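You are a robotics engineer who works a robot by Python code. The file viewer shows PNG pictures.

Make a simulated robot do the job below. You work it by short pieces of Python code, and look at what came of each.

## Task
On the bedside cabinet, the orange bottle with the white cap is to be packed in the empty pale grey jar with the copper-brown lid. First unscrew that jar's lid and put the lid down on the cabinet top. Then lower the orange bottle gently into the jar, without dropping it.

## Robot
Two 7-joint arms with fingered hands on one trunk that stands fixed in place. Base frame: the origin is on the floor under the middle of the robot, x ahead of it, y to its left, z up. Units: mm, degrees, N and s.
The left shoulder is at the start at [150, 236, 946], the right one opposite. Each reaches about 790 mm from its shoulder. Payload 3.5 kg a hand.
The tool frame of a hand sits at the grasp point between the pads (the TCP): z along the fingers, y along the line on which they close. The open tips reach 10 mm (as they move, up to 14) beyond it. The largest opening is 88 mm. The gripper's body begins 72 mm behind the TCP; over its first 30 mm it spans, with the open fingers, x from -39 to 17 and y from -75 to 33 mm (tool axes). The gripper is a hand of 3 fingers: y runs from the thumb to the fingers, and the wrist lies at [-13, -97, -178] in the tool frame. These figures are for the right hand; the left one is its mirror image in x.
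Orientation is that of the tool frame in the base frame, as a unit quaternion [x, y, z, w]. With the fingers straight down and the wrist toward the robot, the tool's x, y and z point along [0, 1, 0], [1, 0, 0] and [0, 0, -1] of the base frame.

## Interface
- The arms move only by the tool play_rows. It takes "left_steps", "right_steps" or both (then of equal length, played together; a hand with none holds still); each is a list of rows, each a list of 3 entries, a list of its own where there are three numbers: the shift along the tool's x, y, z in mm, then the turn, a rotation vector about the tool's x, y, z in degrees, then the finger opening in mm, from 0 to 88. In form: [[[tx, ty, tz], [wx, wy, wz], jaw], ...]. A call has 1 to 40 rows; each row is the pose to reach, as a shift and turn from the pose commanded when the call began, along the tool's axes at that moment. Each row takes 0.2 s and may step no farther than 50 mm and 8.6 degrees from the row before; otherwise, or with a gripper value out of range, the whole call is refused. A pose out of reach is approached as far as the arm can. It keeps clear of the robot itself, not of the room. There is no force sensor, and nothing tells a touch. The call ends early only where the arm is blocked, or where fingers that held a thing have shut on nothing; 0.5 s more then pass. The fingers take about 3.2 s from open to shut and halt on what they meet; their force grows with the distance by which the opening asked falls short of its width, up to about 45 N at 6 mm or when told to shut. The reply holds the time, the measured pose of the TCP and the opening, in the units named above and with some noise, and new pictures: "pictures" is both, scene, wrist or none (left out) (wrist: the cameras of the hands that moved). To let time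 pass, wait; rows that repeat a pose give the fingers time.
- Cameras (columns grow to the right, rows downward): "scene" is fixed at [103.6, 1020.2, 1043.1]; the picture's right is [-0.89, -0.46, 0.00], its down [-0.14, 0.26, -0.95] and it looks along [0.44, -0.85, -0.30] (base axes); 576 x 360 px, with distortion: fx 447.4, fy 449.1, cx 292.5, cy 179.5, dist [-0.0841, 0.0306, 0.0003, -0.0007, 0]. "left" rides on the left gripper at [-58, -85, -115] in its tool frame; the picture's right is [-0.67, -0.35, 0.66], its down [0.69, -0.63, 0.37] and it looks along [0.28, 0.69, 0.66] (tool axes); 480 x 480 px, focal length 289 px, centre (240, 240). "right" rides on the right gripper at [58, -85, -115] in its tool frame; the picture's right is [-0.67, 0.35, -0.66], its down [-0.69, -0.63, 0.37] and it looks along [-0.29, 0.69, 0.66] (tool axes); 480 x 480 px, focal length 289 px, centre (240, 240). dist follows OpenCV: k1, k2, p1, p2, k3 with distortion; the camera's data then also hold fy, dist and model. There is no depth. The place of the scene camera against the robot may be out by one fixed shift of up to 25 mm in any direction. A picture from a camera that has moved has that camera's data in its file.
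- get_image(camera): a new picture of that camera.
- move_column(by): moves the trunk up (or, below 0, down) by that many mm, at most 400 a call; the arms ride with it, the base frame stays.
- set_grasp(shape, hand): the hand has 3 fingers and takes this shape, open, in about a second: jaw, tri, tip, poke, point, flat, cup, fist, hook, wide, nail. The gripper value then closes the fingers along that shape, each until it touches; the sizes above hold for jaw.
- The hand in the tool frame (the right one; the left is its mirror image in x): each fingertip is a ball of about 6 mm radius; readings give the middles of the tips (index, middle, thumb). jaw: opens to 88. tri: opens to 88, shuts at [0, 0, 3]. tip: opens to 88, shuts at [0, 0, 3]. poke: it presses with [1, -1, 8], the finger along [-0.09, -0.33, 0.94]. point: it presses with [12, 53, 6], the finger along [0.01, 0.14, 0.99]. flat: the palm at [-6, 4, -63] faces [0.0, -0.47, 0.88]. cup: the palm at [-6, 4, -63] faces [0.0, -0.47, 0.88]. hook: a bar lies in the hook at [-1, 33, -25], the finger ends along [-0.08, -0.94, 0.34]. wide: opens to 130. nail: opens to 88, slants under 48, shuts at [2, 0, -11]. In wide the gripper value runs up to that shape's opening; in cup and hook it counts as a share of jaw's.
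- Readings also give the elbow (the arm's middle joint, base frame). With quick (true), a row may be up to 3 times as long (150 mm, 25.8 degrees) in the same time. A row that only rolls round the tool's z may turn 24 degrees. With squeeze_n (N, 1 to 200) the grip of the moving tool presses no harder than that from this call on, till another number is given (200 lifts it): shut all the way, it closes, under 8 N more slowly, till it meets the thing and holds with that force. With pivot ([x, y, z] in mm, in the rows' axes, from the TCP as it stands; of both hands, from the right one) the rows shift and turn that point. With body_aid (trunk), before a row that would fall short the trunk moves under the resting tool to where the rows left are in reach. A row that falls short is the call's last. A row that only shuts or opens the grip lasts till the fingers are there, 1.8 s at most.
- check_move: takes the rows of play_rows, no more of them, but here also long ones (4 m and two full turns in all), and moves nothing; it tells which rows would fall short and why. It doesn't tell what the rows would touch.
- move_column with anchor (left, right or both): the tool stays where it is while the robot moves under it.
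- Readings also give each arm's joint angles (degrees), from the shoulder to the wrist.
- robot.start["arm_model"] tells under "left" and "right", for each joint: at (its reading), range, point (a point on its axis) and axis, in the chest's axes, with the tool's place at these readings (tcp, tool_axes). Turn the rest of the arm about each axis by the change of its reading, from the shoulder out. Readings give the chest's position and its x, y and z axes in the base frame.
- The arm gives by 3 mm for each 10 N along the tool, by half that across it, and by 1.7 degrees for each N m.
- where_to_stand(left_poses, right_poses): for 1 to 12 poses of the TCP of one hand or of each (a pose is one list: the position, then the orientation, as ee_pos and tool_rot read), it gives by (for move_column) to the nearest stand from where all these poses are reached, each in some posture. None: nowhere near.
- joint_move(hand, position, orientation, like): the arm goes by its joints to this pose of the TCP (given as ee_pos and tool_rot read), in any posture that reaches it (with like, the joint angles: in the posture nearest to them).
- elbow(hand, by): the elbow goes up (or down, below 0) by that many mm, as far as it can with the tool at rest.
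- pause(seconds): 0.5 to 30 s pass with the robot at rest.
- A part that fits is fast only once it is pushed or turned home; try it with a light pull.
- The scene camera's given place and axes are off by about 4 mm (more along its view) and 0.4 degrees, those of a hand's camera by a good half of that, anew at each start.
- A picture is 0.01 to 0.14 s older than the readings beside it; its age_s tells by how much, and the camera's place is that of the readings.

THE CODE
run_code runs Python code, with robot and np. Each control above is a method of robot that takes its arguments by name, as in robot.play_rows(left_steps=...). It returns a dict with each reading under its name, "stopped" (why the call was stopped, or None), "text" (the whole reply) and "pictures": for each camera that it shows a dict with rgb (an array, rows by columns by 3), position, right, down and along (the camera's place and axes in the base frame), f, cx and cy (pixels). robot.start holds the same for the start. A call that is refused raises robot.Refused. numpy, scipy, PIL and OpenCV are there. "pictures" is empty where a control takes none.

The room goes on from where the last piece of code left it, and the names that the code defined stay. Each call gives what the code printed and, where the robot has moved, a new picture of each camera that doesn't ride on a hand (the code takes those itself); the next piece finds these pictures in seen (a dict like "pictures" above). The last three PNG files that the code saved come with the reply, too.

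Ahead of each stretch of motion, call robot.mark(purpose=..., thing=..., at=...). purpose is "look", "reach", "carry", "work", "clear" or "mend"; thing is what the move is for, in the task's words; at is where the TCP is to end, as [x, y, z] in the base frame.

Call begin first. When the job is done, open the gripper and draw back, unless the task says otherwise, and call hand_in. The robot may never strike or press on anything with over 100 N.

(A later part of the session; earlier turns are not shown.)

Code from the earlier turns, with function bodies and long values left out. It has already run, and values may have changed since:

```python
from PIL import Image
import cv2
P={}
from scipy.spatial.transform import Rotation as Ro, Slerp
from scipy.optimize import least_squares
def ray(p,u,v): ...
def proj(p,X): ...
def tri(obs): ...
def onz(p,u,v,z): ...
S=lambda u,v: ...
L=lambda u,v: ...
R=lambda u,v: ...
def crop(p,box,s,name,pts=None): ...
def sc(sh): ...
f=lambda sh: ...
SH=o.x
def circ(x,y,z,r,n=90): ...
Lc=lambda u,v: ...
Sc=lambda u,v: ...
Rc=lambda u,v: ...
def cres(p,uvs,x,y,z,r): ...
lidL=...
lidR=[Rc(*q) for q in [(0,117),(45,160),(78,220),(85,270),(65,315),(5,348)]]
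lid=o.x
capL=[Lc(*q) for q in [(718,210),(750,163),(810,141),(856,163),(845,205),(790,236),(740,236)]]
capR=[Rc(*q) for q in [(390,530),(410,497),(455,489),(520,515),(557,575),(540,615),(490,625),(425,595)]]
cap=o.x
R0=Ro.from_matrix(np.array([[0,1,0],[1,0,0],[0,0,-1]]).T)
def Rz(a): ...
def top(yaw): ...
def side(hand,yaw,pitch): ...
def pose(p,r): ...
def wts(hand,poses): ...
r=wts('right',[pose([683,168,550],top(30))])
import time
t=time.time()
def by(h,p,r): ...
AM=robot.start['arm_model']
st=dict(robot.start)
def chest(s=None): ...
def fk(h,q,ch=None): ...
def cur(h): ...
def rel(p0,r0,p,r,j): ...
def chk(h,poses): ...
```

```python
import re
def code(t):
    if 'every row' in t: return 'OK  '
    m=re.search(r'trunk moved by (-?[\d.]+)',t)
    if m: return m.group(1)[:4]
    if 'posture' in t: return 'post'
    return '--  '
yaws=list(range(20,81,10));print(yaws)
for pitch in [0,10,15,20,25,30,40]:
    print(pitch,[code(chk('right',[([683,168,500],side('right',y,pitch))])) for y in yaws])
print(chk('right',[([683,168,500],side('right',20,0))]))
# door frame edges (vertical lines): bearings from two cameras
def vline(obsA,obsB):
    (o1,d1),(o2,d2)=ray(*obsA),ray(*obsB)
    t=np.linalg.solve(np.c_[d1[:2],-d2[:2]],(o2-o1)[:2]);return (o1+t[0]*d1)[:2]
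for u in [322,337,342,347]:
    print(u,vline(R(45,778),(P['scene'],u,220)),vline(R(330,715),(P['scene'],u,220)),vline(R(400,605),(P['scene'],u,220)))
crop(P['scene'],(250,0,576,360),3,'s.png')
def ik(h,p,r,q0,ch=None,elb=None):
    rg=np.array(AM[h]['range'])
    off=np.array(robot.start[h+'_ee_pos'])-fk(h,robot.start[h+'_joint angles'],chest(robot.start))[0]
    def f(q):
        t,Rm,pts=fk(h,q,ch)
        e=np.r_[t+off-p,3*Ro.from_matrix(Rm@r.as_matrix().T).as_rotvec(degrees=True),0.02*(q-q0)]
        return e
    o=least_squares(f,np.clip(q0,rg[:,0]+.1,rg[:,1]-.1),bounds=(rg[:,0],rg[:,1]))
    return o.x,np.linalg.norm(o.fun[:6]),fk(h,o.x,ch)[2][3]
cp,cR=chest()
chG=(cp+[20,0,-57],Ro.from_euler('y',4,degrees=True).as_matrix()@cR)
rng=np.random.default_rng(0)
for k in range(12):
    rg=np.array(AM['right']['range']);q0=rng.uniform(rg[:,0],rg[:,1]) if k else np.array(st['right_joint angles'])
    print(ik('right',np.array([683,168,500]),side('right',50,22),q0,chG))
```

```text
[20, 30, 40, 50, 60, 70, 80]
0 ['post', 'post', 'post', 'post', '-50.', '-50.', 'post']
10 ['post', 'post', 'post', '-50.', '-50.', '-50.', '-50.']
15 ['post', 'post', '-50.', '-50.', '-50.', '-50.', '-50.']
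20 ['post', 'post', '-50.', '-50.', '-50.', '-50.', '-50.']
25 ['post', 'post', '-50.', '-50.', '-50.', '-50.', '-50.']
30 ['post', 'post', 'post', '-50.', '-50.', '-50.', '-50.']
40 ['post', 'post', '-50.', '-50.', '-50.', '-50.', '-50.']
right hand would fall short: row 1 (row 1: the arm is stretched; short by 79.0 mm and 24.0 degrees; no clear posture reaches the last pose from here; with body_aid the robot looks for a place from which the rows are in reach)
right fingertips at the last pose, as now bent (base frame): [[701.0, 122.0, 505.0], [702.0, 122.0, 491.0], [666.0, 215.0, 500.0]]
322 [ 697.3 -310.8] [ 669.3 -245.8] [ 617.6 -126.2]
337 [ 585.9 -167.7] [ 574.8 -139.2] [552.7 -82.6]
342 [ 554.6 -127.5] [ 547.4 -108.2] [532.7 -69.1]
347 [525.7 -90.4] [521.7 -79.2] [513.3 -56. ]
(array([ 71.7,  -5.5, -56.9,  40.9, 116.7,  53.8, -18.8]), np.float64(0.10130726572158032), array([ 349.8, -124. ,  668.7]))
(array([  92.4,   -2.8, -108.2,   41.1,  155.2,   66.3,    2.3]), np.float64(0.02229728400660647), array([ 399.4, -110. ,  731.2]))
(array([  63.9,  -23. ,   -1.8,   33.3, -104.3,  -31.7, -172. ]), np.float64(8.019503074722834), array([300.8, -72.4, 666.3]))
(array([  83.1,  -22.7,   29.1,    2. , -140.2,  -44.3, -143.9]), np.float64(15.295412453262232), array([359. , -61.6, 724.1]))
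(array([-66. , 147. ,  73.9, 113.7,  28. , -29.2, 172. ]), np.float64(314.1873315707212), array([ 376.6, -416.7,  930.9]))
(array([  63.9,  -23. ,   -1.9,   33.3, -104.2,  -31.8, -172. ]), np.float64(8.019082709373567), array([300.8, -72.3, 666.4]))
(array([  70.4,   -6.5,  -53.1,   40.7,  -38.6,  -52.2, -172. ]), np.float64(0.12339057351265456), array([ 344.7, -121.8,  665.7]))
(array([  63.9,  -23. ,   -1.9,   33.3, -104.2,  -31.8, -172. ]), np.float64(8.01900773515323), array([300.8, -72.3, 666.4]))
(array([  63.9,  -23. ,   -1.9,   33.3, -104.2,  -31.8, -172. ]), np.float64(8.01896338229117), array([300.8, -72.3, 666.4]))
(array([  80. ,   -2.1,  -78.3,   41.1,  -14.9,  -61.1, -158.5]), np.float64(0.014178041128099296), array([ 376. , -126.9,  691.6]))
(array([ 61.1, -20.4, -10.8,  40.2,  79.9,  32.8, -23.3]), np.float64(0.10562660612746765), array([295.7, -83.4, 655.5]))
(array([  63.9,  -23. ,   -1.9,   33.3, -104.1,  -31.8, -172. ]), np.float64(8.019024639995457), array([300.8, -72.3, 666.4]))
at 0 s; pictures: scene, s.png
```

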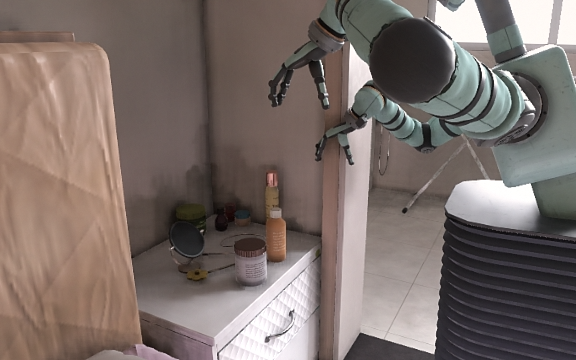

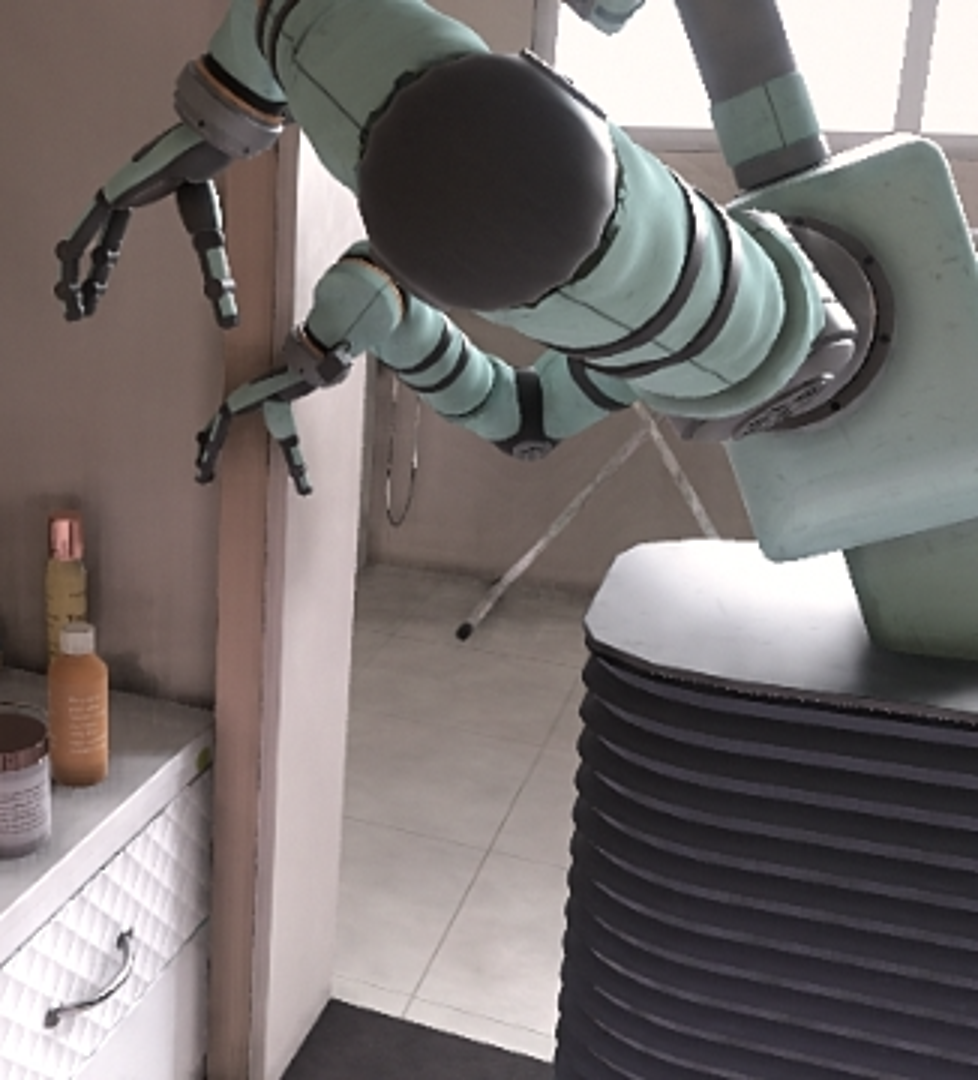

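```python
print('cushion',tri([L(45,290),(P['scene'],97,46)]))
print('mirror',tri([S(285,497),L(652,362),R(153,40)]))
from scipy.interpolate import CubicSpline, PchipInterpolator
CMD={h:cur(h) for h in ['left','right']}
CMD['left']=(CMD['left'][0],top(0));CMD['right']=(CMD['right'][0],top(0))
def ease(n):
    t=np.arange(1,n+1)/n;return 0.5*t+0.5*(1-np.cos(np.pi*t))/2
def bez(h,ctrl,r1,n,j0=88,j1=None):
    p0,r0=CMD[h];pts=np.vstack([p0]+[np.array(c,float) for c in ctrl]);sl=Slerp([0,1],Ro.concatenate([r0,r1]))
    j1=j0 if j1 is None else j1;out=[]
    for s in np.clip(ease(n),0,1):
        q=pts.copy()
        while len(q)>1:q=q[:-1]*(1-s)+q[1:]*s
        out.append((q[0],sl(s),j0+(j1-j0)*s))
    return out
def rows(h,path): return [rel(*CMD[h],p,r,j) for p,r,j in path]
def check(**paths):
    print(robot.check_move(**{h+'_steps':rows(h,p) for h,p in paths.items()})['text'])
def show(r):
    st.update({k:v for k,v in r.items() if k!='pictures'})
    print('stopped',r['stopped'],'clock',r.get('clock'))
    for h in ['left','right']:
        p,q=cur(h)
        print(h,p,'err',p-CMD[h][0],(q*CMD[h][1].inv()).as_rotvec(degrees=True),'w',st[h+'_grip_width'],'q',st[h+'_joint angles'],'elb',st[h+'_elbow'],'tips',st[h+'_fingertips'])
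    print(st['chest position'],st['trunk travel left (down, up)'])
def play(left=None,right=None,**kw):
    paths={h:p for h,p in [('left',left),('right',right)] if p}
    r=robot.play_rows(**{h+'_steps':rows(h,p) for h,p in paths.items()},**kw)
    for h,p in paths.items(): CMD[h]=(np.array(p[-1][0],float),p[-1][1])
    show(r)
    if r['stopped'] or 'short' in r['text']: print(r['text'])
    return r
pr=bez('right',[[535,20,700],[598,112,585]],side('right',48,20),15)
pl=bez('left',[[640,230,850],[675,178,700]],top(-50),15)
check(left=pl,right=pr)
q=np.array(st['right_joint angles'])
for p,r,j in pr:
    q,e,el=ik('right',p,r,q);print(p,q,round(e,1),el,p+r.apply([-13,-97,-178]),p+r.apply([-24,62,0]))
```

```text
cushion (array([ 824.1,  439.1, 1033.4]), [array([1.7, 0.9]), array([-0.2, -1.1])])
mirror (array([860.5, 198.9, 548.4]), [array([-0.4, -1.1]), array([0. , 1.4]), array([0.8, 1.9])])
every row is in reach
left fingertips at the last pose, as now bent (base frame): [[703.0, 138.0, 698.0], [714.0, 146.0, 697.0], [643.0, 217.0, 700.0]]
right fingertips at the last pose, as now bent (base frame): [[637.0, 81.0, 589.0], [635.0, 78.0, 576.0], [561.0, 145.0, 585.0]]
[565.4 -85.4 725.3] [  63.3   33.7  -32.   120.4  153.7  132.8 -170. ] 0.0 [ 364.3 -336.9  756.8] [ 464.9 -103.9  900.9] [ 626.8 -110.9  725.3]
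[562.8 -74.2 722. ] [  61.3   31.4  -31.6  121.2  151.6  131.  -166.7] 0.0 [ 356.9 -328.9  744.6] [457.8 -99.5 894.1] [ 623.3 -101.7  721.8]
[560.2 -60.9 717.5] [  58.8   28.4  -31.2  121.9  149.2  128.2 -162.7] 0.0 [ 346.3 -318.4  729.8] [449.6 -93.9 884.7] [619.7 -90.6 716.9]
[558.1 -45.9 711.6] [  55.6   24.8  -30.9  122.3  146.6  124.  -157.8] 0.0 [ 331.9 -305.4  712.9] [440.9 -86.9 872.3] [616.3 -78.1 710.3]
[556.8 -29.5 704.1] [  52.    20.7  -30.9  122.2  144.   118.2 -152. ] 0.0 [ 313.4 -290.2  695.4] [432.1 -78.5 856.7] [613.4 -64.3 701.8]
[556.7 -12.1 694.9] [  48.1   16.5  -31.2  121.2  141.8  110.5 -145.1] 0.0 [ 291.6 -273.9  679.1] [423.9 -68.4 837.9] [611.5 -49.6 691.2]
[557.8   5.6 684.1] [  44.1   12.4  -31.9  119.3  140.   101.4 -136.9] 0.0 [ 268.5 -257.9  665.8] [416.7 -56.9 816.1] [610.8 -34.3 678.7]
[560.4  23.2 671.9] [  40.4    8.7  -32.7  116.2  138.2   91.5 -127.5] 0.0 [ 246.5 -242.8  656.1] [410.9 -43.8 791.9] [611.4 -18.8 664.4]
[564.3  40.3 658.6] [  37.4    5.3  -33.5  112.1  136.    81.4 -117.3] 0.0 [ 227.5 -228.4  650. ] [406.8 -29.6 766.1] [613.3  -3.6 648.7]
[569.4  56.4 644.6] [  35.1    2.1  -34.   107.   133.1   71.6 -106.3] 0.0 [ 212.5 -214.   646.8] [404.5 -14.7 739.6] [616.4  11.1 632.3]
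[575.2  71.2 630.6] [ 33.5  -1.1 -34.  101.1 129.   62.7 -94.9] 0.0 [ 201.7 -199.1  646. ] [403.9   0.3 713.6] [620.5  24.9 615.8]
[581.5  84.3 617.1] [ 32.8  -4.2 -33.4  94.8 123.7  55.  -83. ] 0.0 [ 195.1 -184.2  647.1] [404.7  14.8 689.2] [625.2  37.3 599.9]
[587.6  95.6 604.6] [ 32.8  -6.9 -32.5  88.4 117.2  49.  -70.8] 0.0 [ 193.1 -170.6  649.6] [406.5  28.2 667.2] [630.1  48.2 585.3]
[593.3 104.8 593.8] [ 33.7  -8.8 -31.9  82.3 110.   45.3 -58.7] 0.0 [ 195.7 -160.2  652.7] [408.8  39.9 648.6] [634.6  57.3 572.7]
[598. 112. 585.] [ 35.2  -9.9 -31.9  77.  103.4  43.9 -48. ] 0.0 [ 201.7 -153.7  655.8] [411.   49.3 633.7] [638.6  64.4 562.4]
at 0 s; pictures: scene
```

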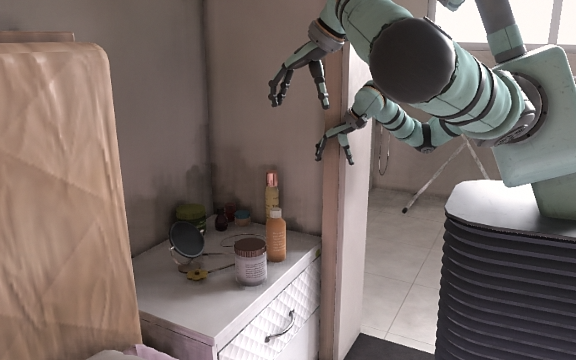

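```python
pr=bez('right',[[535,35,700],[598,118,585]],side('right',48,20),15)
robot.mark(purpose='reach',thing='pale grey jar with the copper-brown lid',at=[598,118,530])
r=play(left=pl,right=pr)
if not r['stopped']:
    r=robot.move_column(by=-55)
    for h in CMD: CMD[h]=(CMD[h][0]+[0,0,-55],CMD[h][1])
    show(r);print(r['text'])
def pics(cams=('left','right')):
    out={}
    for c in cams:
        p=robot.get_image(camera=c)['pictures'][c]
        if c=='scene': p=dict(p);p['position']=p['position']+SH
        out[c]=p
    return out
Q=pics(('left','right','scene'))
pts=np.vstack([circ(*lid),circ(lid[0],lid[1],lid[2]-16,lid[3]),circ(lid[0],lid[1],460,lid[3]),circ(*cap)])
for c in ['left','right']: crop(Q[c],(0,0,480,480),2,c+'.png',pts)
```

```text
stopped None clock 4.1
left [674.3 178.2 700.6] err [-0.7  0.2  0.6] [ 0.3 -0.1  0.3] w 87.8 q [69.1, 47.1, -27.6, 84.8, 92.3, -84.4, 9.3] elb [376.2, 389.7, 815.3] tips [[-4.5, 49.3, 1.6], [9.4, 50.0, 2.9], [0.4, -49.7, 1.1]]
right [597.3 118.5 586. ] err [-0.7  0.5  1. ] [-0.2  0.   0.2] w 87.9 q [46.3, 1.5, -49.4, 76.7, 109.5, 61.6, -40.7] elb [257.1, -192.4, 665.1] tips [[4.7, 48.2, 1.8], [-9.2, 49.8, 3.0], [0.2, -49.0, 0.2]]
[94.4, 9.3, 956.5] [-57.0, 398.0]
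stopped None clock 5.4
left [675.7 177.8 648.7] err [ 0.7 -0.2  3.7] [ 0.2 -0.2  0.2] w 87.8 q [76.6, 59.1, -34.3, 95.3, 96.4, -78.9, 15.9] elb [397.4, 423.3, 772.0] tips [[-4.5, 49.3, 1.6], [9.4, 50.0, 2.9], [0.4, -49.7, 1.1]]
right [596.4 117.7 531.3] err [-1.6 -0.3  1.3] [-0.2 -0.1 -0.2] w 87.9 q [39.9, -5.9, -37.6, 86.2, 104.5, 53.4, -53.4] elb [222.7, -165.8, 573.8] tips [[4.7, 48.2, 1.8], [-9.2, 49.8, 3.0], [0.2, -49.0, 0.2]]
[125.6, 8.2, 888.4] [-2.0, 453.0]
clock: 5.4
left_ee_pos: [675.7, 177.8, 648.7]
left_tool_rot: [0.939, 0.344, 0.002, -0.001]
left_grip_width: 87.8
left_shape: jaw
left_fingertips: [[-4.5, 49.3, 1.6], [9.4, 50.0, 2.9], [0.4, -49.7, 1.1]]
left_joint angles: [76.6, 59.1, -34.3, 95.3, 96.4, -78.9, 15.9]
left_elbow: [397.4, 423.3, 772.0]
right_ee_pos: [596.4, 117.7, 531.3]
right_tool_rot: [0.749, 0.333, 0.525, -0.231]
right_grip_width: 87.9
right_shape: jaw
right_fingertips: [[4.7, 48.2, 1.8], [-9.2, 49.8, 3.0], [0.2, -49.0, 0.2]]
right_joint angles: [39.9, -5.9, -37.6, 86.2, 104.5, 53.4, -53.4]
right_elbow: [222.7, -165.8, 573.8]
trunk travel left (down, up): [-2.0, 453.0]
chest position: [125.6, 8.2, 888.4]
chest axes: [[0.8595, -0.0048, -0.5111], [0.0, 1.0, -0.0093], [0.5111, 0.008, 0.8595]]
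at 5 s; pictures: scene, left.png, right.png
```

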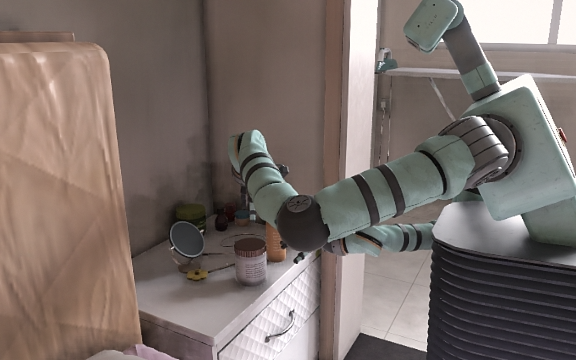

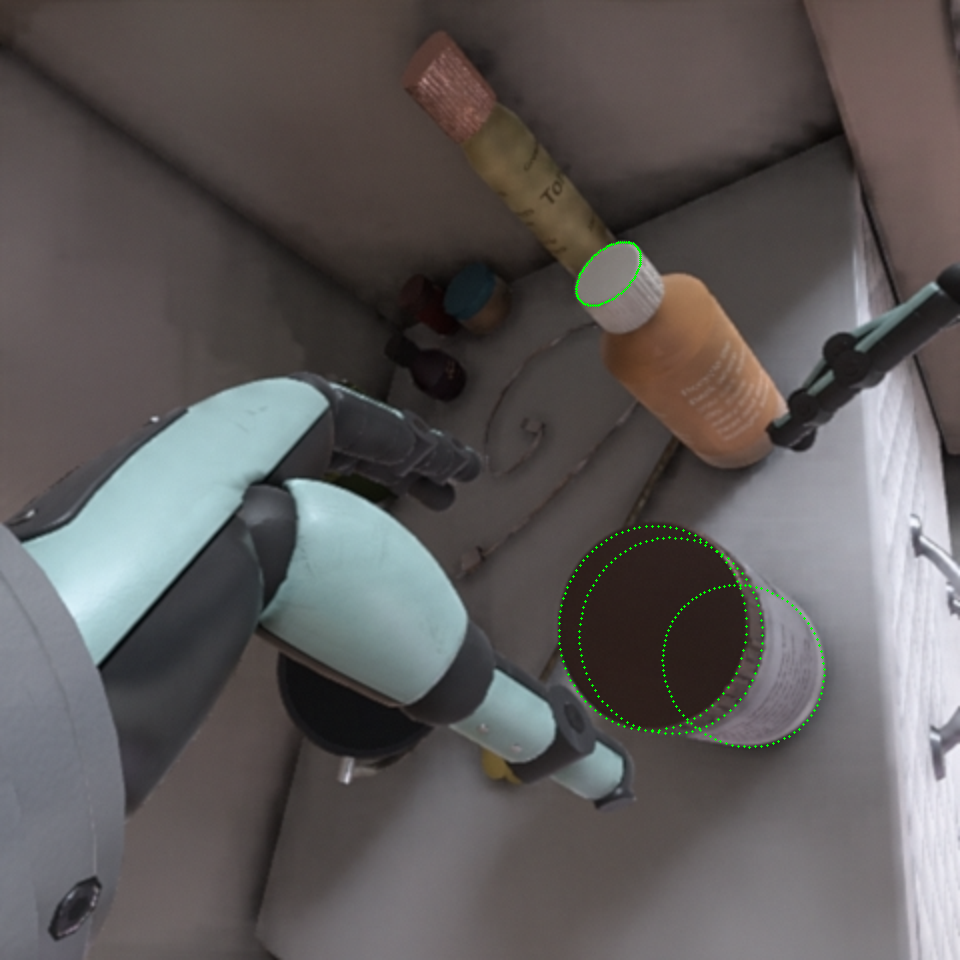

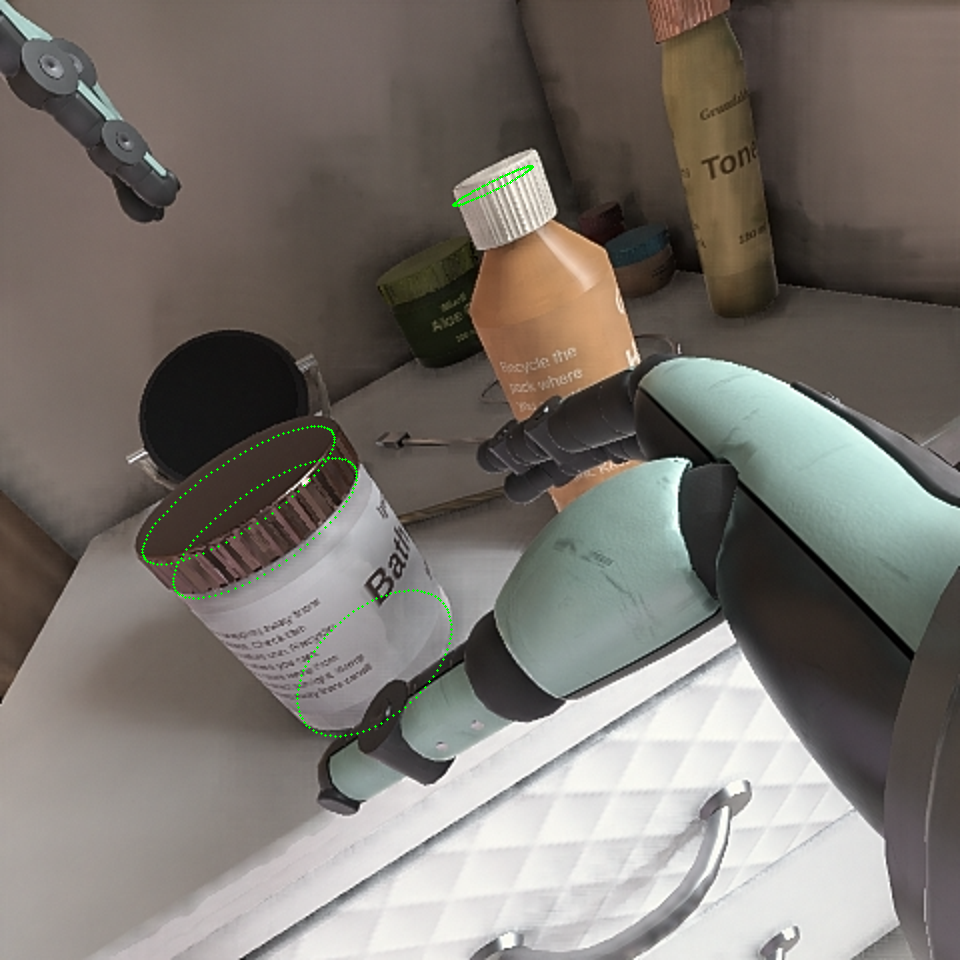

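```python
crop(Q['left'],(265,245,425,385),6,'l.png')
crop(Q['right'],(55,195,245,385),5,'r.png')
a=Image.fromarray(Q['left']['rgb']).crop((280,110,350,180)).resize((560,560),Image.BICUBIC)
b=Image.fromarray(Q['right']['rgb']).crop((218,65,288,135)).resize((560,560),Image.BICUBIC)
Image.fromarray(np.hstack([a,b])).save('c.png')
```

```text
at 5 s; pictures: l.png, r.png, c.png
```

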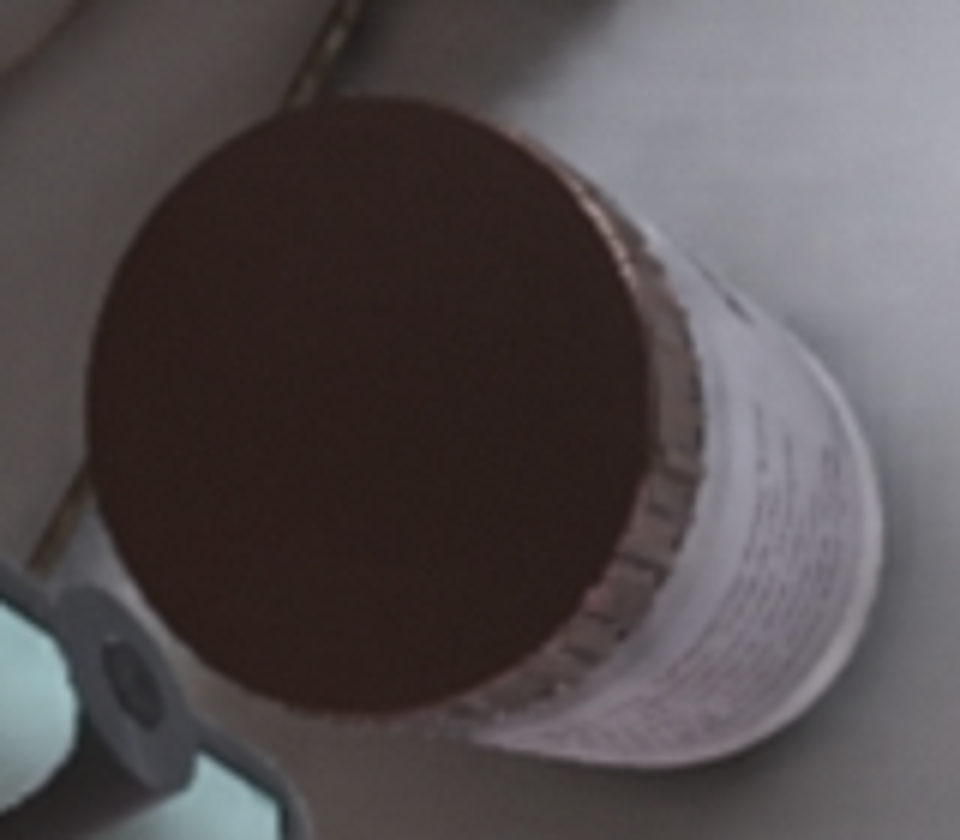

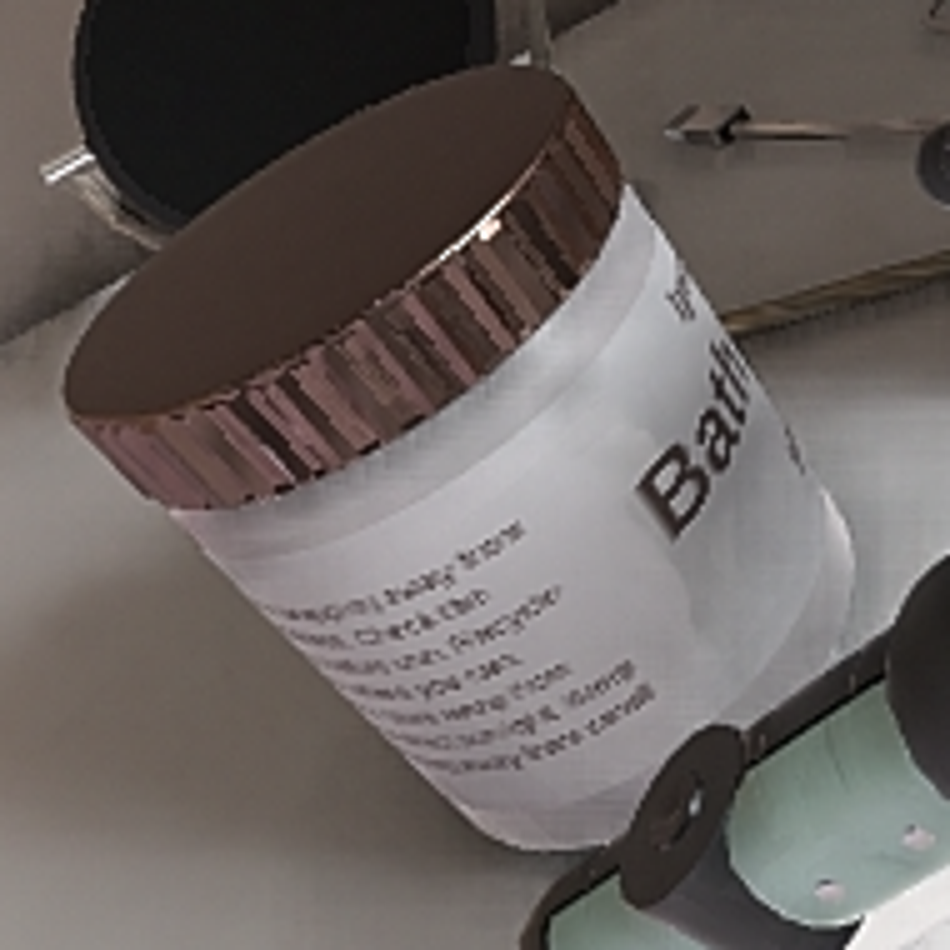

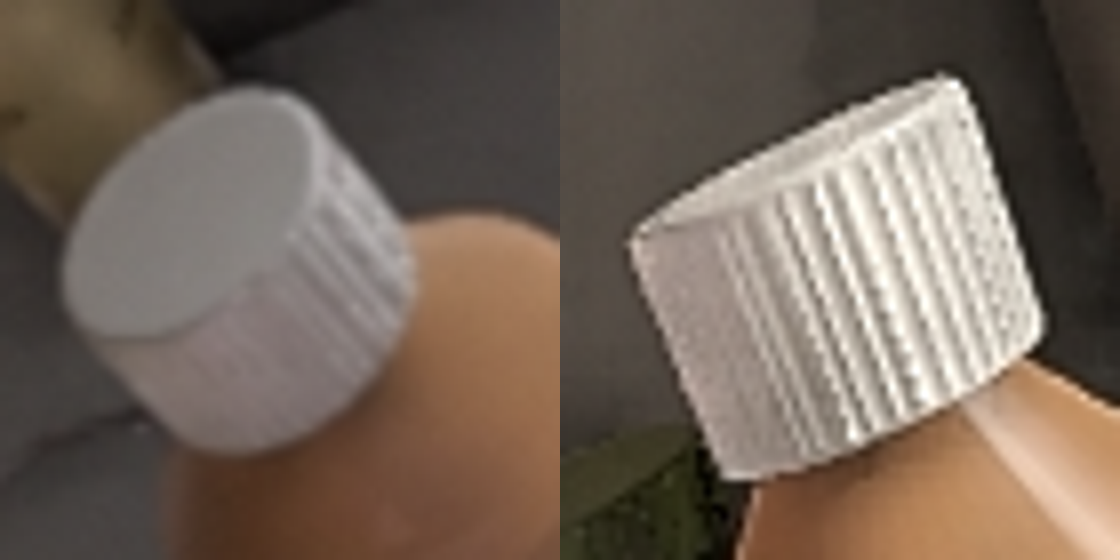

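```python
def cv_(x0,y0,s,pts): return np.array([(x0+u/s-.5,y0+v/s-.5) for u,v in pts])
def pres(p,uv,x,y,z,r):
    c=proj(p,circ(x,y,z,r,240));a=c;b=np.roll(c,-1,0);out=[]
    for w in uv:
        t=np.clip(((w-a)*(b-a)).sum(1)/((b-a)**2).sum(1),0,1);d=np.linalg.norm(a+t[:,None]*(b-a)-w,axis=1).min()
        out.append(d*np.sign(-cv2.pointPolygonTest(c.astype(np.float32),(float(w[0]),float(w[1])),False)))
    return np.array(out)
LT=cv_(265,245,6,[(86,410),(110,275),(190,160),(280,108),(390,94),(490,120),(590,195),(640,290),(660,410),(630,555),(550,655),(400,722),(280,702),(170,630),(105,520)])
LB=cv_(265,245,6,[(670,285),(700,370),(703,470),(665,585),(600,668),(520,712)])
LJ=cv_(265,245,6,[(850,405),(883,520),(860,635),(790,725),(680,768)])
RT=cv_(55,195,5,[(64,390),(90,325),(165,243),(280,158),(400,94),(500,65),(560,78),(560,130),(490,220),(400,297),(280,372),(170,415),(95,425)])
RB=cv_(55,195,5,[(200,510),(290,490),(400,435),(500,365),(580,280),(622,200)])
RJ=cv_(55,195,5,[(500,840),(550,852),(856,570),(850,620)])
def f(q):
    x,y,z,r,zb,zt=q
    return np.r_[pres(Q['left'],LT,x,y,z,r),pres(Q['left'],LB,x,y,zb,r),pres(Q['right'],RT,x,y,z,r),pres(Q['right'],RB,x,y,zb,r),pres(Q['left'],LJ,x,y,zt,r),pres(Q['right'],RJ,x,y,zt,r)]
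o=least_squares(f,[683,168,560,39,544,461]);print(o.x,o.fun);J=o.x
CT=cv_(280,110,8,[(62,280),(90,200),(160,125),(250,87),(315,120),(322,180),(280,265),(200,325),(120,345)])
CB=cv_(280,110,8,[(200,447),(260,455),(340,405),(400,330),(416,270)])
DT=cv_(218-70,65,8,[(630,245),(700,182),(800,125),(900,82),(958,82),(900,130),(800,185),(700,230)])
DB=cv_(218-70,65,8,[(730,480),(800,472),(900,430),(1000,372),(1045,325)])
def g(q):
    x,y,z,r,zb=q
    return np.r_[pres(Q['left'],CT,x,y,z,r),pres(Q['left'],CB,x,y,zb,r),pres(Q['right'],DT,x,y,z,r),pres(Q['right'],DB,x,y,zb,r)]
o=least_squares(g,[683,40,609,15,590]);print(o.x,o.fun);B=o.x
q2=lambda c,u,v:(Q[c],u/2-.5,v/2-.5)
print('plug',tri([L(727,343),R(220,218),q2('left',468,560),q2('right',393,439)]))
print('plug2',tri([L(829,289),R(288,341),q2('left',532,426)]))
# fingertips as seen
def tips(h):
    p,r=cur(h);return p+r.apply(st[h+'_fingertips'])
for c in ['left','right']:
    print(c,(proj(Q[c],np.vstack([tips('left'),tips('right')]))+.5)*2)
```

```text
[682.8 167.9 560.4  39.1 544.4 465.1] [-1.4 -0.7 -0.2 -0.6 -1.3 -1.3 -0.6 -0.6  0.   1.5  1.3  1.  -0.6 -1.1 -1.5 -1.  -0.6 -0.3 -0.   0.6  0.2  0.3  1.3  1.8  1.8  1.8  1.6  1.6  1.   0.7  0.9
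  0.9  0.2  0.2 -0.2 -0.2 -0.2  0.3  0.1  0.9 -0.4 -0.8 -1.1 -0.4  0.1 -0.7 -0.5  1.1  1.2]
[681.3  42.  610.6  16.  591.3] [-1.4 -2.4 -3.1 -4.  -3.  -0.6  1.   0.9  0.7  0.7  1.7  0.4 -0.5 -1.6 -0.9  1.7  2.5  2.6  3.   0.4  0.3 -0.1 -1.8  0.1  0.5  0.9  3.3]
plug (array([872.2, 116.9, 469.7]), [array([ 1.4, -0.6]), array([ 0.6, -0.7]), array([-0.4,  1.1]), array([-0.6,  0.9])])
plug2 (array([833.6,  12.3, 464.1]), [array([ 1. , -0.4]), array([ 0.5, -0.9]), array([0.5, 1. ])])
left [[ 459.7  462.7]
 [ 434.   492. ]
 [ 597.7  772.1]
 [ 798.   432.7]
 [ 810.7  437.5]
 [1098.8  595. ]]
right [[ 163.1  200. ]
 [ 148.5  216.2]
 [-208.9  353.8]
 [ 502.3  475.9]
 [ 529.2  503.3]
 [ 366.2  786.9]]
at 5 s; pictures: none, as the robot has not moved
```

```python
np.set_printoptions(precision=3)
for c in ['left','right']:
    for k in range(3):
        r=robot.get_image(camera=c);p=r['pictures'][c]
        pp,rr=(np.array(r[c+'_ee_pos']),Ro.from_quat(r[c+'_tool_rot'])) if c+'_ee_pos' in r else cur(c)
        print(c,pp,rr.inv().apply(p['position']-pp),rr.inv().apply(p['along']),rr.inv().apply(p['right']))
    pp,rr=cur(c);p=Q[c];print(' Q',rr.inv().apply(p['position']-pp),rr.inv().apply(p['along']))
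    pp,rr=np.array(robot.start[c+'_ee_pos']),Ro.from_quat(robot.start[c+'_tool_rot']);p=P[c];print(' P',rr.inv().apply(p['position']-pp),rr.inv().apply(p['along']))
print(r.keys())
np.set_printoptions(precision=1)
def balls(p,C,r=6):
    out=[]
    for c in C:
        d=c-p['position'];d/=np.linalg.norm(d);a=np.cross(d,[0,0.3,1]);a/=np.linalg.norm(a);b=np.cross(d,a)
        out+=[c+r*(np.cos(t)*a+np.sin(t)*b) for t in np.linspace(0,6.28,30)]
    return np.array(out)
T=np.vstack([tips('left'),tips('right')])
crop(Q['left'],(180,180,440,420),4,'l.png',balls(Q['left'],T))
crop(Q['right'],(30,60,310,420),3,'r.png',balls(Q['right'],T))
```

```text
left [675.7 177.8 648.7] [ -58.312  -86.125 -114.717] [0.286 0.694 0.66 ] [-0.67  -0.347  0.656]
left [675.7 177.8 648.7] [ -58.312  -86.125 -114.717] [0.286 0.694 0.66 ] [-0.67  -0.347  0.656]
left [675.7 177.8 648.7] [ -58.312  -86.125 -114.717] [0.286 0.694 0.66 ] [-0.67  -0.347  0.656]
 Q [ -58.312  -86.125 -114.717] [0.286 0.694 0.66 ]
 P [ -57.16   -84.638 -114.84 ] [0.282 0.695 0.661]
right [596.4 117.7 531.3] [  60.322  -83.284 -115.088] [-0.283  0.695  0.661] [-0.669  0.351 -0.655]
right [596.4 117.7 531.3] [  60.322  -83.284 -115.088] [-0.283  0.695  0.661] [-0.669  0.351 -0.655]
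right [596.4 117.7 531.3] [  60.322  -83.284 -115.088] [-0.283  0.695  0.661] [-0.669  0.351 -0.655]
 Q [  60.322  -83.284 -115.088] [-0.283  0.695  0.661]
 P [  58.181  -84.582 -114.1  ] [-0.288  0.694  0.66 ]
dict_keys(['stopped', 'text', 'taken', 'pictures'])
at 5 s; pictures: l.png, r.png
```

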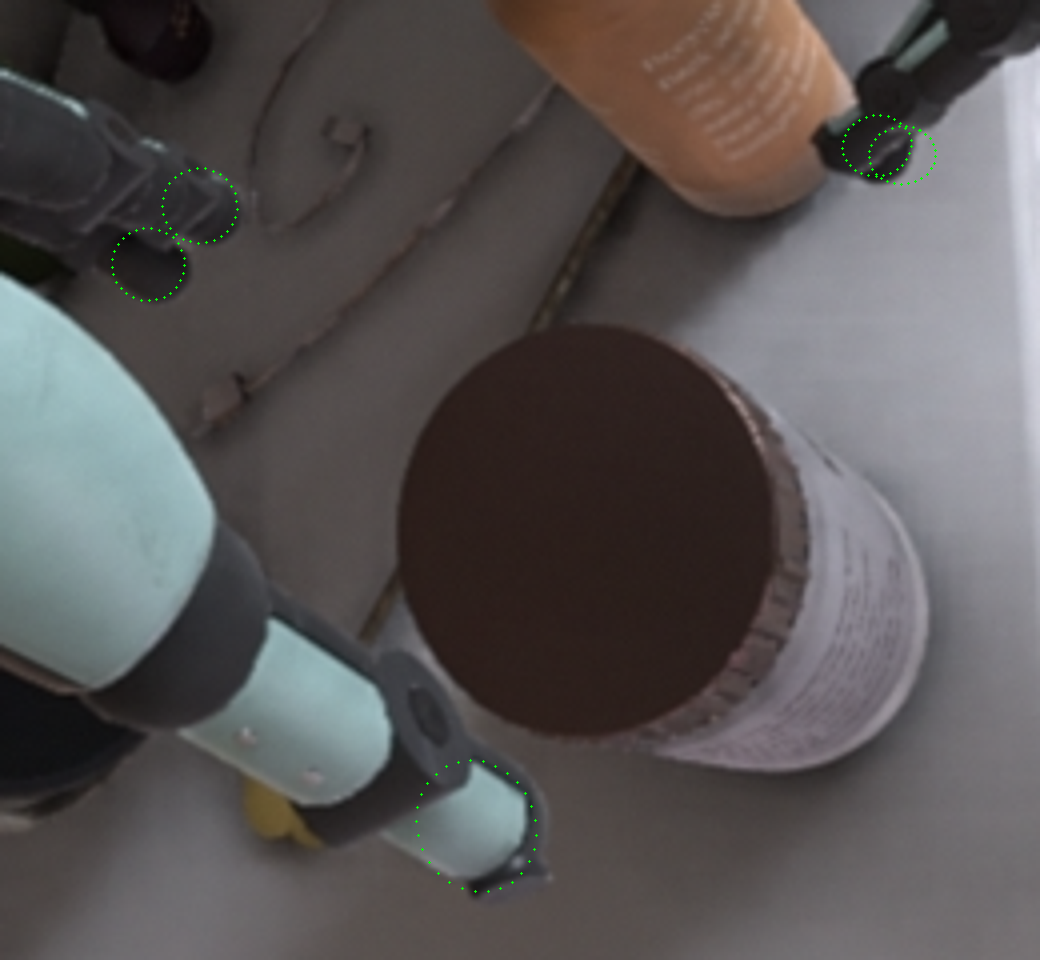

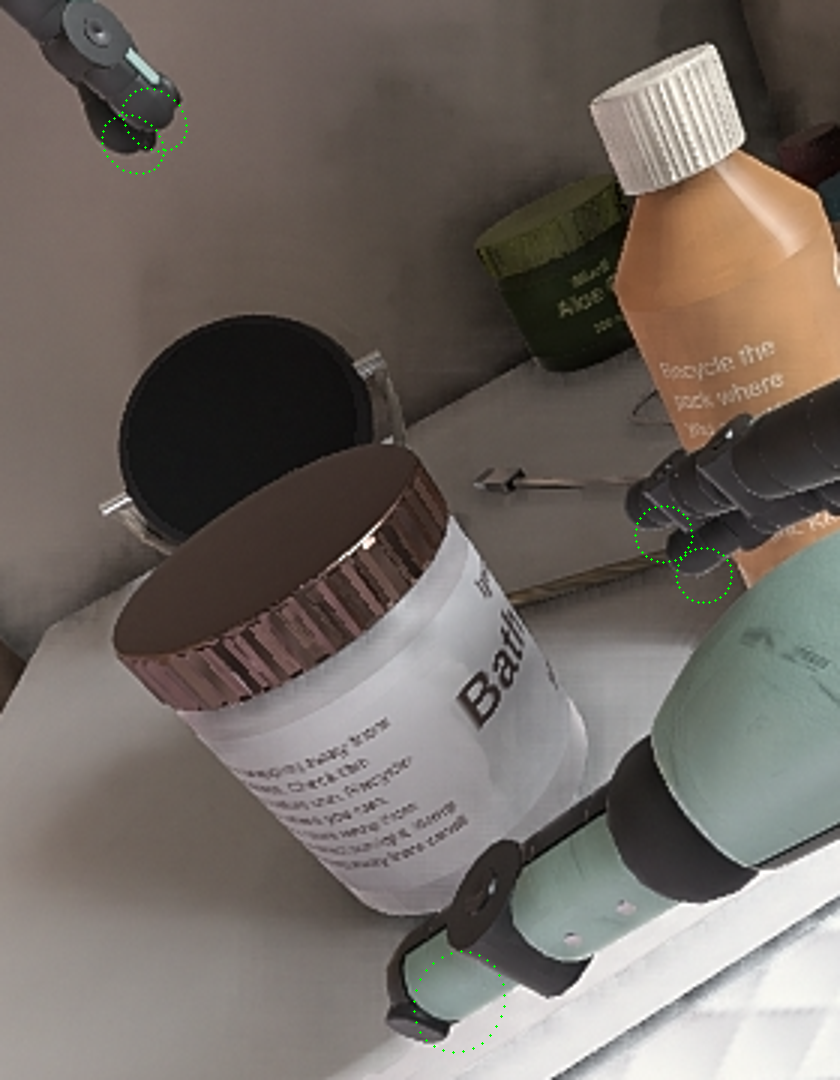

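```python
def shifted(p,d):
    p=dict(p);p['position']=p['position']+d[0]*p['right']+d[1]*p['down']+d[2]*p['along'];return p
def F(q):
    x,y,z,r,zb,zt=q[:6];bx,by_,bz,br,bb=q[6:11];dl=q[11:14];dr=q[14:17]
    QL,QR,PL,PR=shifted(Q['left'],dl),shifted(Q['right'],dr),shifted(P['left'],dl),shifted(P['right'],dr)
    return np.r_[pres(QL,LT,x,y,z,r),pres(QL,LB,x,y,zb,r),pres(QR,RT,x,y,z,r),pres(QR,RB,x,y,zb,r),pres(QL,LJ,x,y,zt,r),pres(QR,RJ,x,y,zt,r),
      pres(QL,CT,bx,by_,bz,br),pres(QL,CB,bx,by_,bb,br),pres(QR,DT,bx,by_,bz,br),pres(QR,DB,bx,by_,bb,br),
      pres(PL,np.array(lidL),x,y,z,r),pres(PR,np.array(lidR),x,y,z,r),pres(PL,np.array(capL),bx,by_,bz,br),pres(PR,np.array(capR),bx,by_,bz,br),dl*1.0,(dr-[1.5,2.5,0])*0.7]
o=least_squares(F,np.r_[J,B,np.zeros(6)]);print(o.x,np.std(o.fun))
J=o.x[:6];B=o.x[6:11];DL=o.x[11:14];DR=o.x[14:17]
print('plug2',tri([(shifted(P['left'],DL),)+L(829,289)[1:],(shifted(P['right'],DR),)+R(288,341)[1:],(shifted(Q['left'],DL),)+q2('left',532,426)[1:]]))
def tcp_from_cam(h,p): return p['position']-CMD[h][1].apply([-58 if h=='left' else 58,-85,-115])
for h in CMD: print(h,CMD[h][0],cur(h)[0],tcp_from_cam(h,Q[h]))
for h in CMD: print(robot.check_move(**{h+'_steps':[[[0,0,0],[0,0,0],88]]})['text'],CMD[h][0]+CMD[h][1].apply(st[h+'_fingertips']))
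yaws=list(range(30,71,5));print(yaws)
for pitch in [5,10,15,20,25]:
    print(pitch,[code(chk('right',[([686,171,498],side('right',y,pitch))])) for y in yaws])
check(left=[(np.array([683,168,552]),top(y),88) for y in range(-50,-181,-10)])
check(left=[(np.array([683,168,552]),top(y),88) for y in range(-50,181,10)])
```

```text
[684.2 166.6 555.3  40.1 539.2 459.3 684.2  36.2 605.9  15.1 585.3   0.1  -1.5  -2.7   3.3   3.2   1.9] 0.8454249698900386
plug2 (array([837.3,   7.8, 460.1]), [array([ 1.1, -0.5]), array([ 0.4, -0.8]), array([0.3, 1.1])])
left [675. 178. 645.] [675.7 177.8 648.7] [674.3 177.7 648.2]
right [598. 118. 530.] [596.4 117.7 531.3] [597.9 117.8 533.3]
every row is in reach
left fingertips at the last pose, as now bent (base frame): [[703.0, 138.0, 643.0], [714.0, 146.0, 642.0], [643.0, 217.0, 645.0]] [[703.2 137.3 643.4]
 [714.3 145.7 642.1]
 [643.4 216.3 643.9]]
every row is in reach
right fingertips at the last pose, as now bent (base frame): [[637.0, 87.0, 534.0], [635.0, 84.0, 521.0], [561.0, 151.0, 530.0]] [[636.   88.2 533.8]
 [634.8  84.4 520.3]
 [561.8 151.  530.1]]
[30, 35, 40, 45, 50, 55, 60, 65, 70]
5 ['post', 'post', 'post', 'post', 'OK  ', 'OK  ', 'OK  ', 'OK  ', 'OK  ']
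10 ['post', 'post', 'post', 'OK  ', 'OK  ', 'OK  ', 'OK  ', 'OK  ', 'OK  ']
15 ['post', 'post', 'OK  ', 'OK  ', 'OK  ', 'OK  ', 'OK  ', 'OK  ', 'OK  ']
20 ['post', 'OK  ', 'OK  ', 'OK  ', 'OK  ', 'OK  ', 'OK  ', 'OK  ', 'OK  ']
25 ['post', 'OK  ', 'OK  ', 'OK  ', 'OK  ', 'OK  ', 'OK  ', 'OK  ', 'OK  ']
left hand would fall short: row 10, 11, 12, 13, 14 (row 10: the arm is stretched; short by 2.0 mm and 4.0 degrees; no clear posture reaches the last pose from here; it does with the tool turned by [0.0, -30.0, 0.0] degrees about the base axes; with body_aid the robot looks for a place from which the rows are in reach)
left fingertips at the last pose, as now bent (base frame): [[634.0, 174.0, 550.0], [633.0, 160.0, 549.0], [733.0, 169.0, 551.0]]
left hand would fall short: row 19, 20, 21, 22, 23, 24 (row 19: the arm would meet the other arm; short by 1.0 mm and 324.0 degrees; no clear posture reaches the last pose from here; it does with the tool turned by [0.0, -30.0, 0.0] degrees about the base axes; with body_aid the robot looks for a place from which the rows are in reach)
left fingertips at the last pose, as now bent (base frame): [[634.0, 174.0, 550.0], [633.0, 160.0, 549.0], [733.0, 169.0, 551.0]]
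at 5 s; pictures: scene
```

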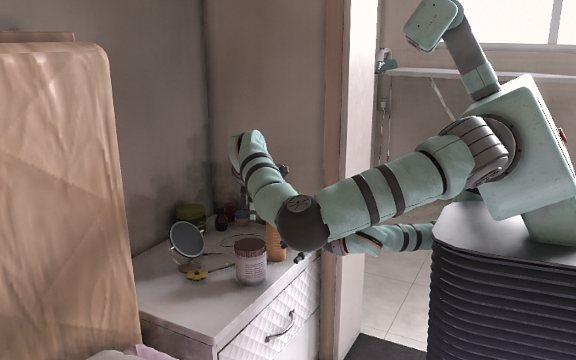

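```python
C=np.array([683.7,167.2]);fw=np.array([np.cos(np.radians(48)),np.sin(np.radians(48))])
pr=bez('right',[[*(C-33*fw),503],[*(C+2*fw),497]],side('right',48,17),12)
pl=bez('left',[[*C,620],[*C,578]],top(-120),12)
t=robot.check_move(left_steps=rows('left',pl),right_steps=rows('right',pr))['text'];print(t)
if 'every row' in t:
    robot.mark(purpose='reach',thing='pale grey jar',at=[float(v) for v in pr[-1][0]])
    r=play(left=pl,right=pr)
    Q=pics(('left','right','scene'))
    pts=np.vstack([circ(*C,557,39.6),circ(*C,541,39.6),circ(*C,461,39.6)])
    crop(Q['left'],(0,0,480,480),2,'left.png',pts);crop(shifted(Q['right'],DR),(0,0,480,480),2,'right.png',pts)
    crop(Q['scene'],(190,170,350,310),6,'s.png')
```

```text
every row is in reach
left fingertips at the last pose, as now bent (base frame): [[655.0, 128.0, 576.0], [667.0, 120.0, 575.0], [709.0, 211.0, 578.0]]
right fingertips at the last pose, as now bent (base frame): [[723.0, 138.0, 501.0], [722.0, 135.0, 488.0], [648.0, 202.0, 497.0]]
stopped None clock 8.4
left [684.2 166.3 578.1] err [ 0.5 -0.9  0.1] [ 0.3 -0.1 -0. ] w 87.8 q [91.3, 36.8, -37.7, 44.5, 132.9, -120.6, -56.8] elb [458.1, 305.0, 770.6] tips [[-4.5, 49.3, 1.6], [9.4, 50.0, 2.9], [0.4, -49.7, 1.1]]
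right [685.  168.8 496.7] err [-0.   0.1 -0.3] [ 0.   0.  -0.3] w 88.0 q [72.1, -4.4, -56.6, 45.3, 109.5, 58.7, -15.0] elb [356.3, -128.4, 643.2] tips [[4.7, 48.2, 1.8], [-9.2, 49.8, 3.0], [0.2, -49.0, 0.2]]
[127.2, 8.3, 886.8] [-2.0, 453.0]
at 8 s; pictures: scene, left.png, right.png, s.png
```

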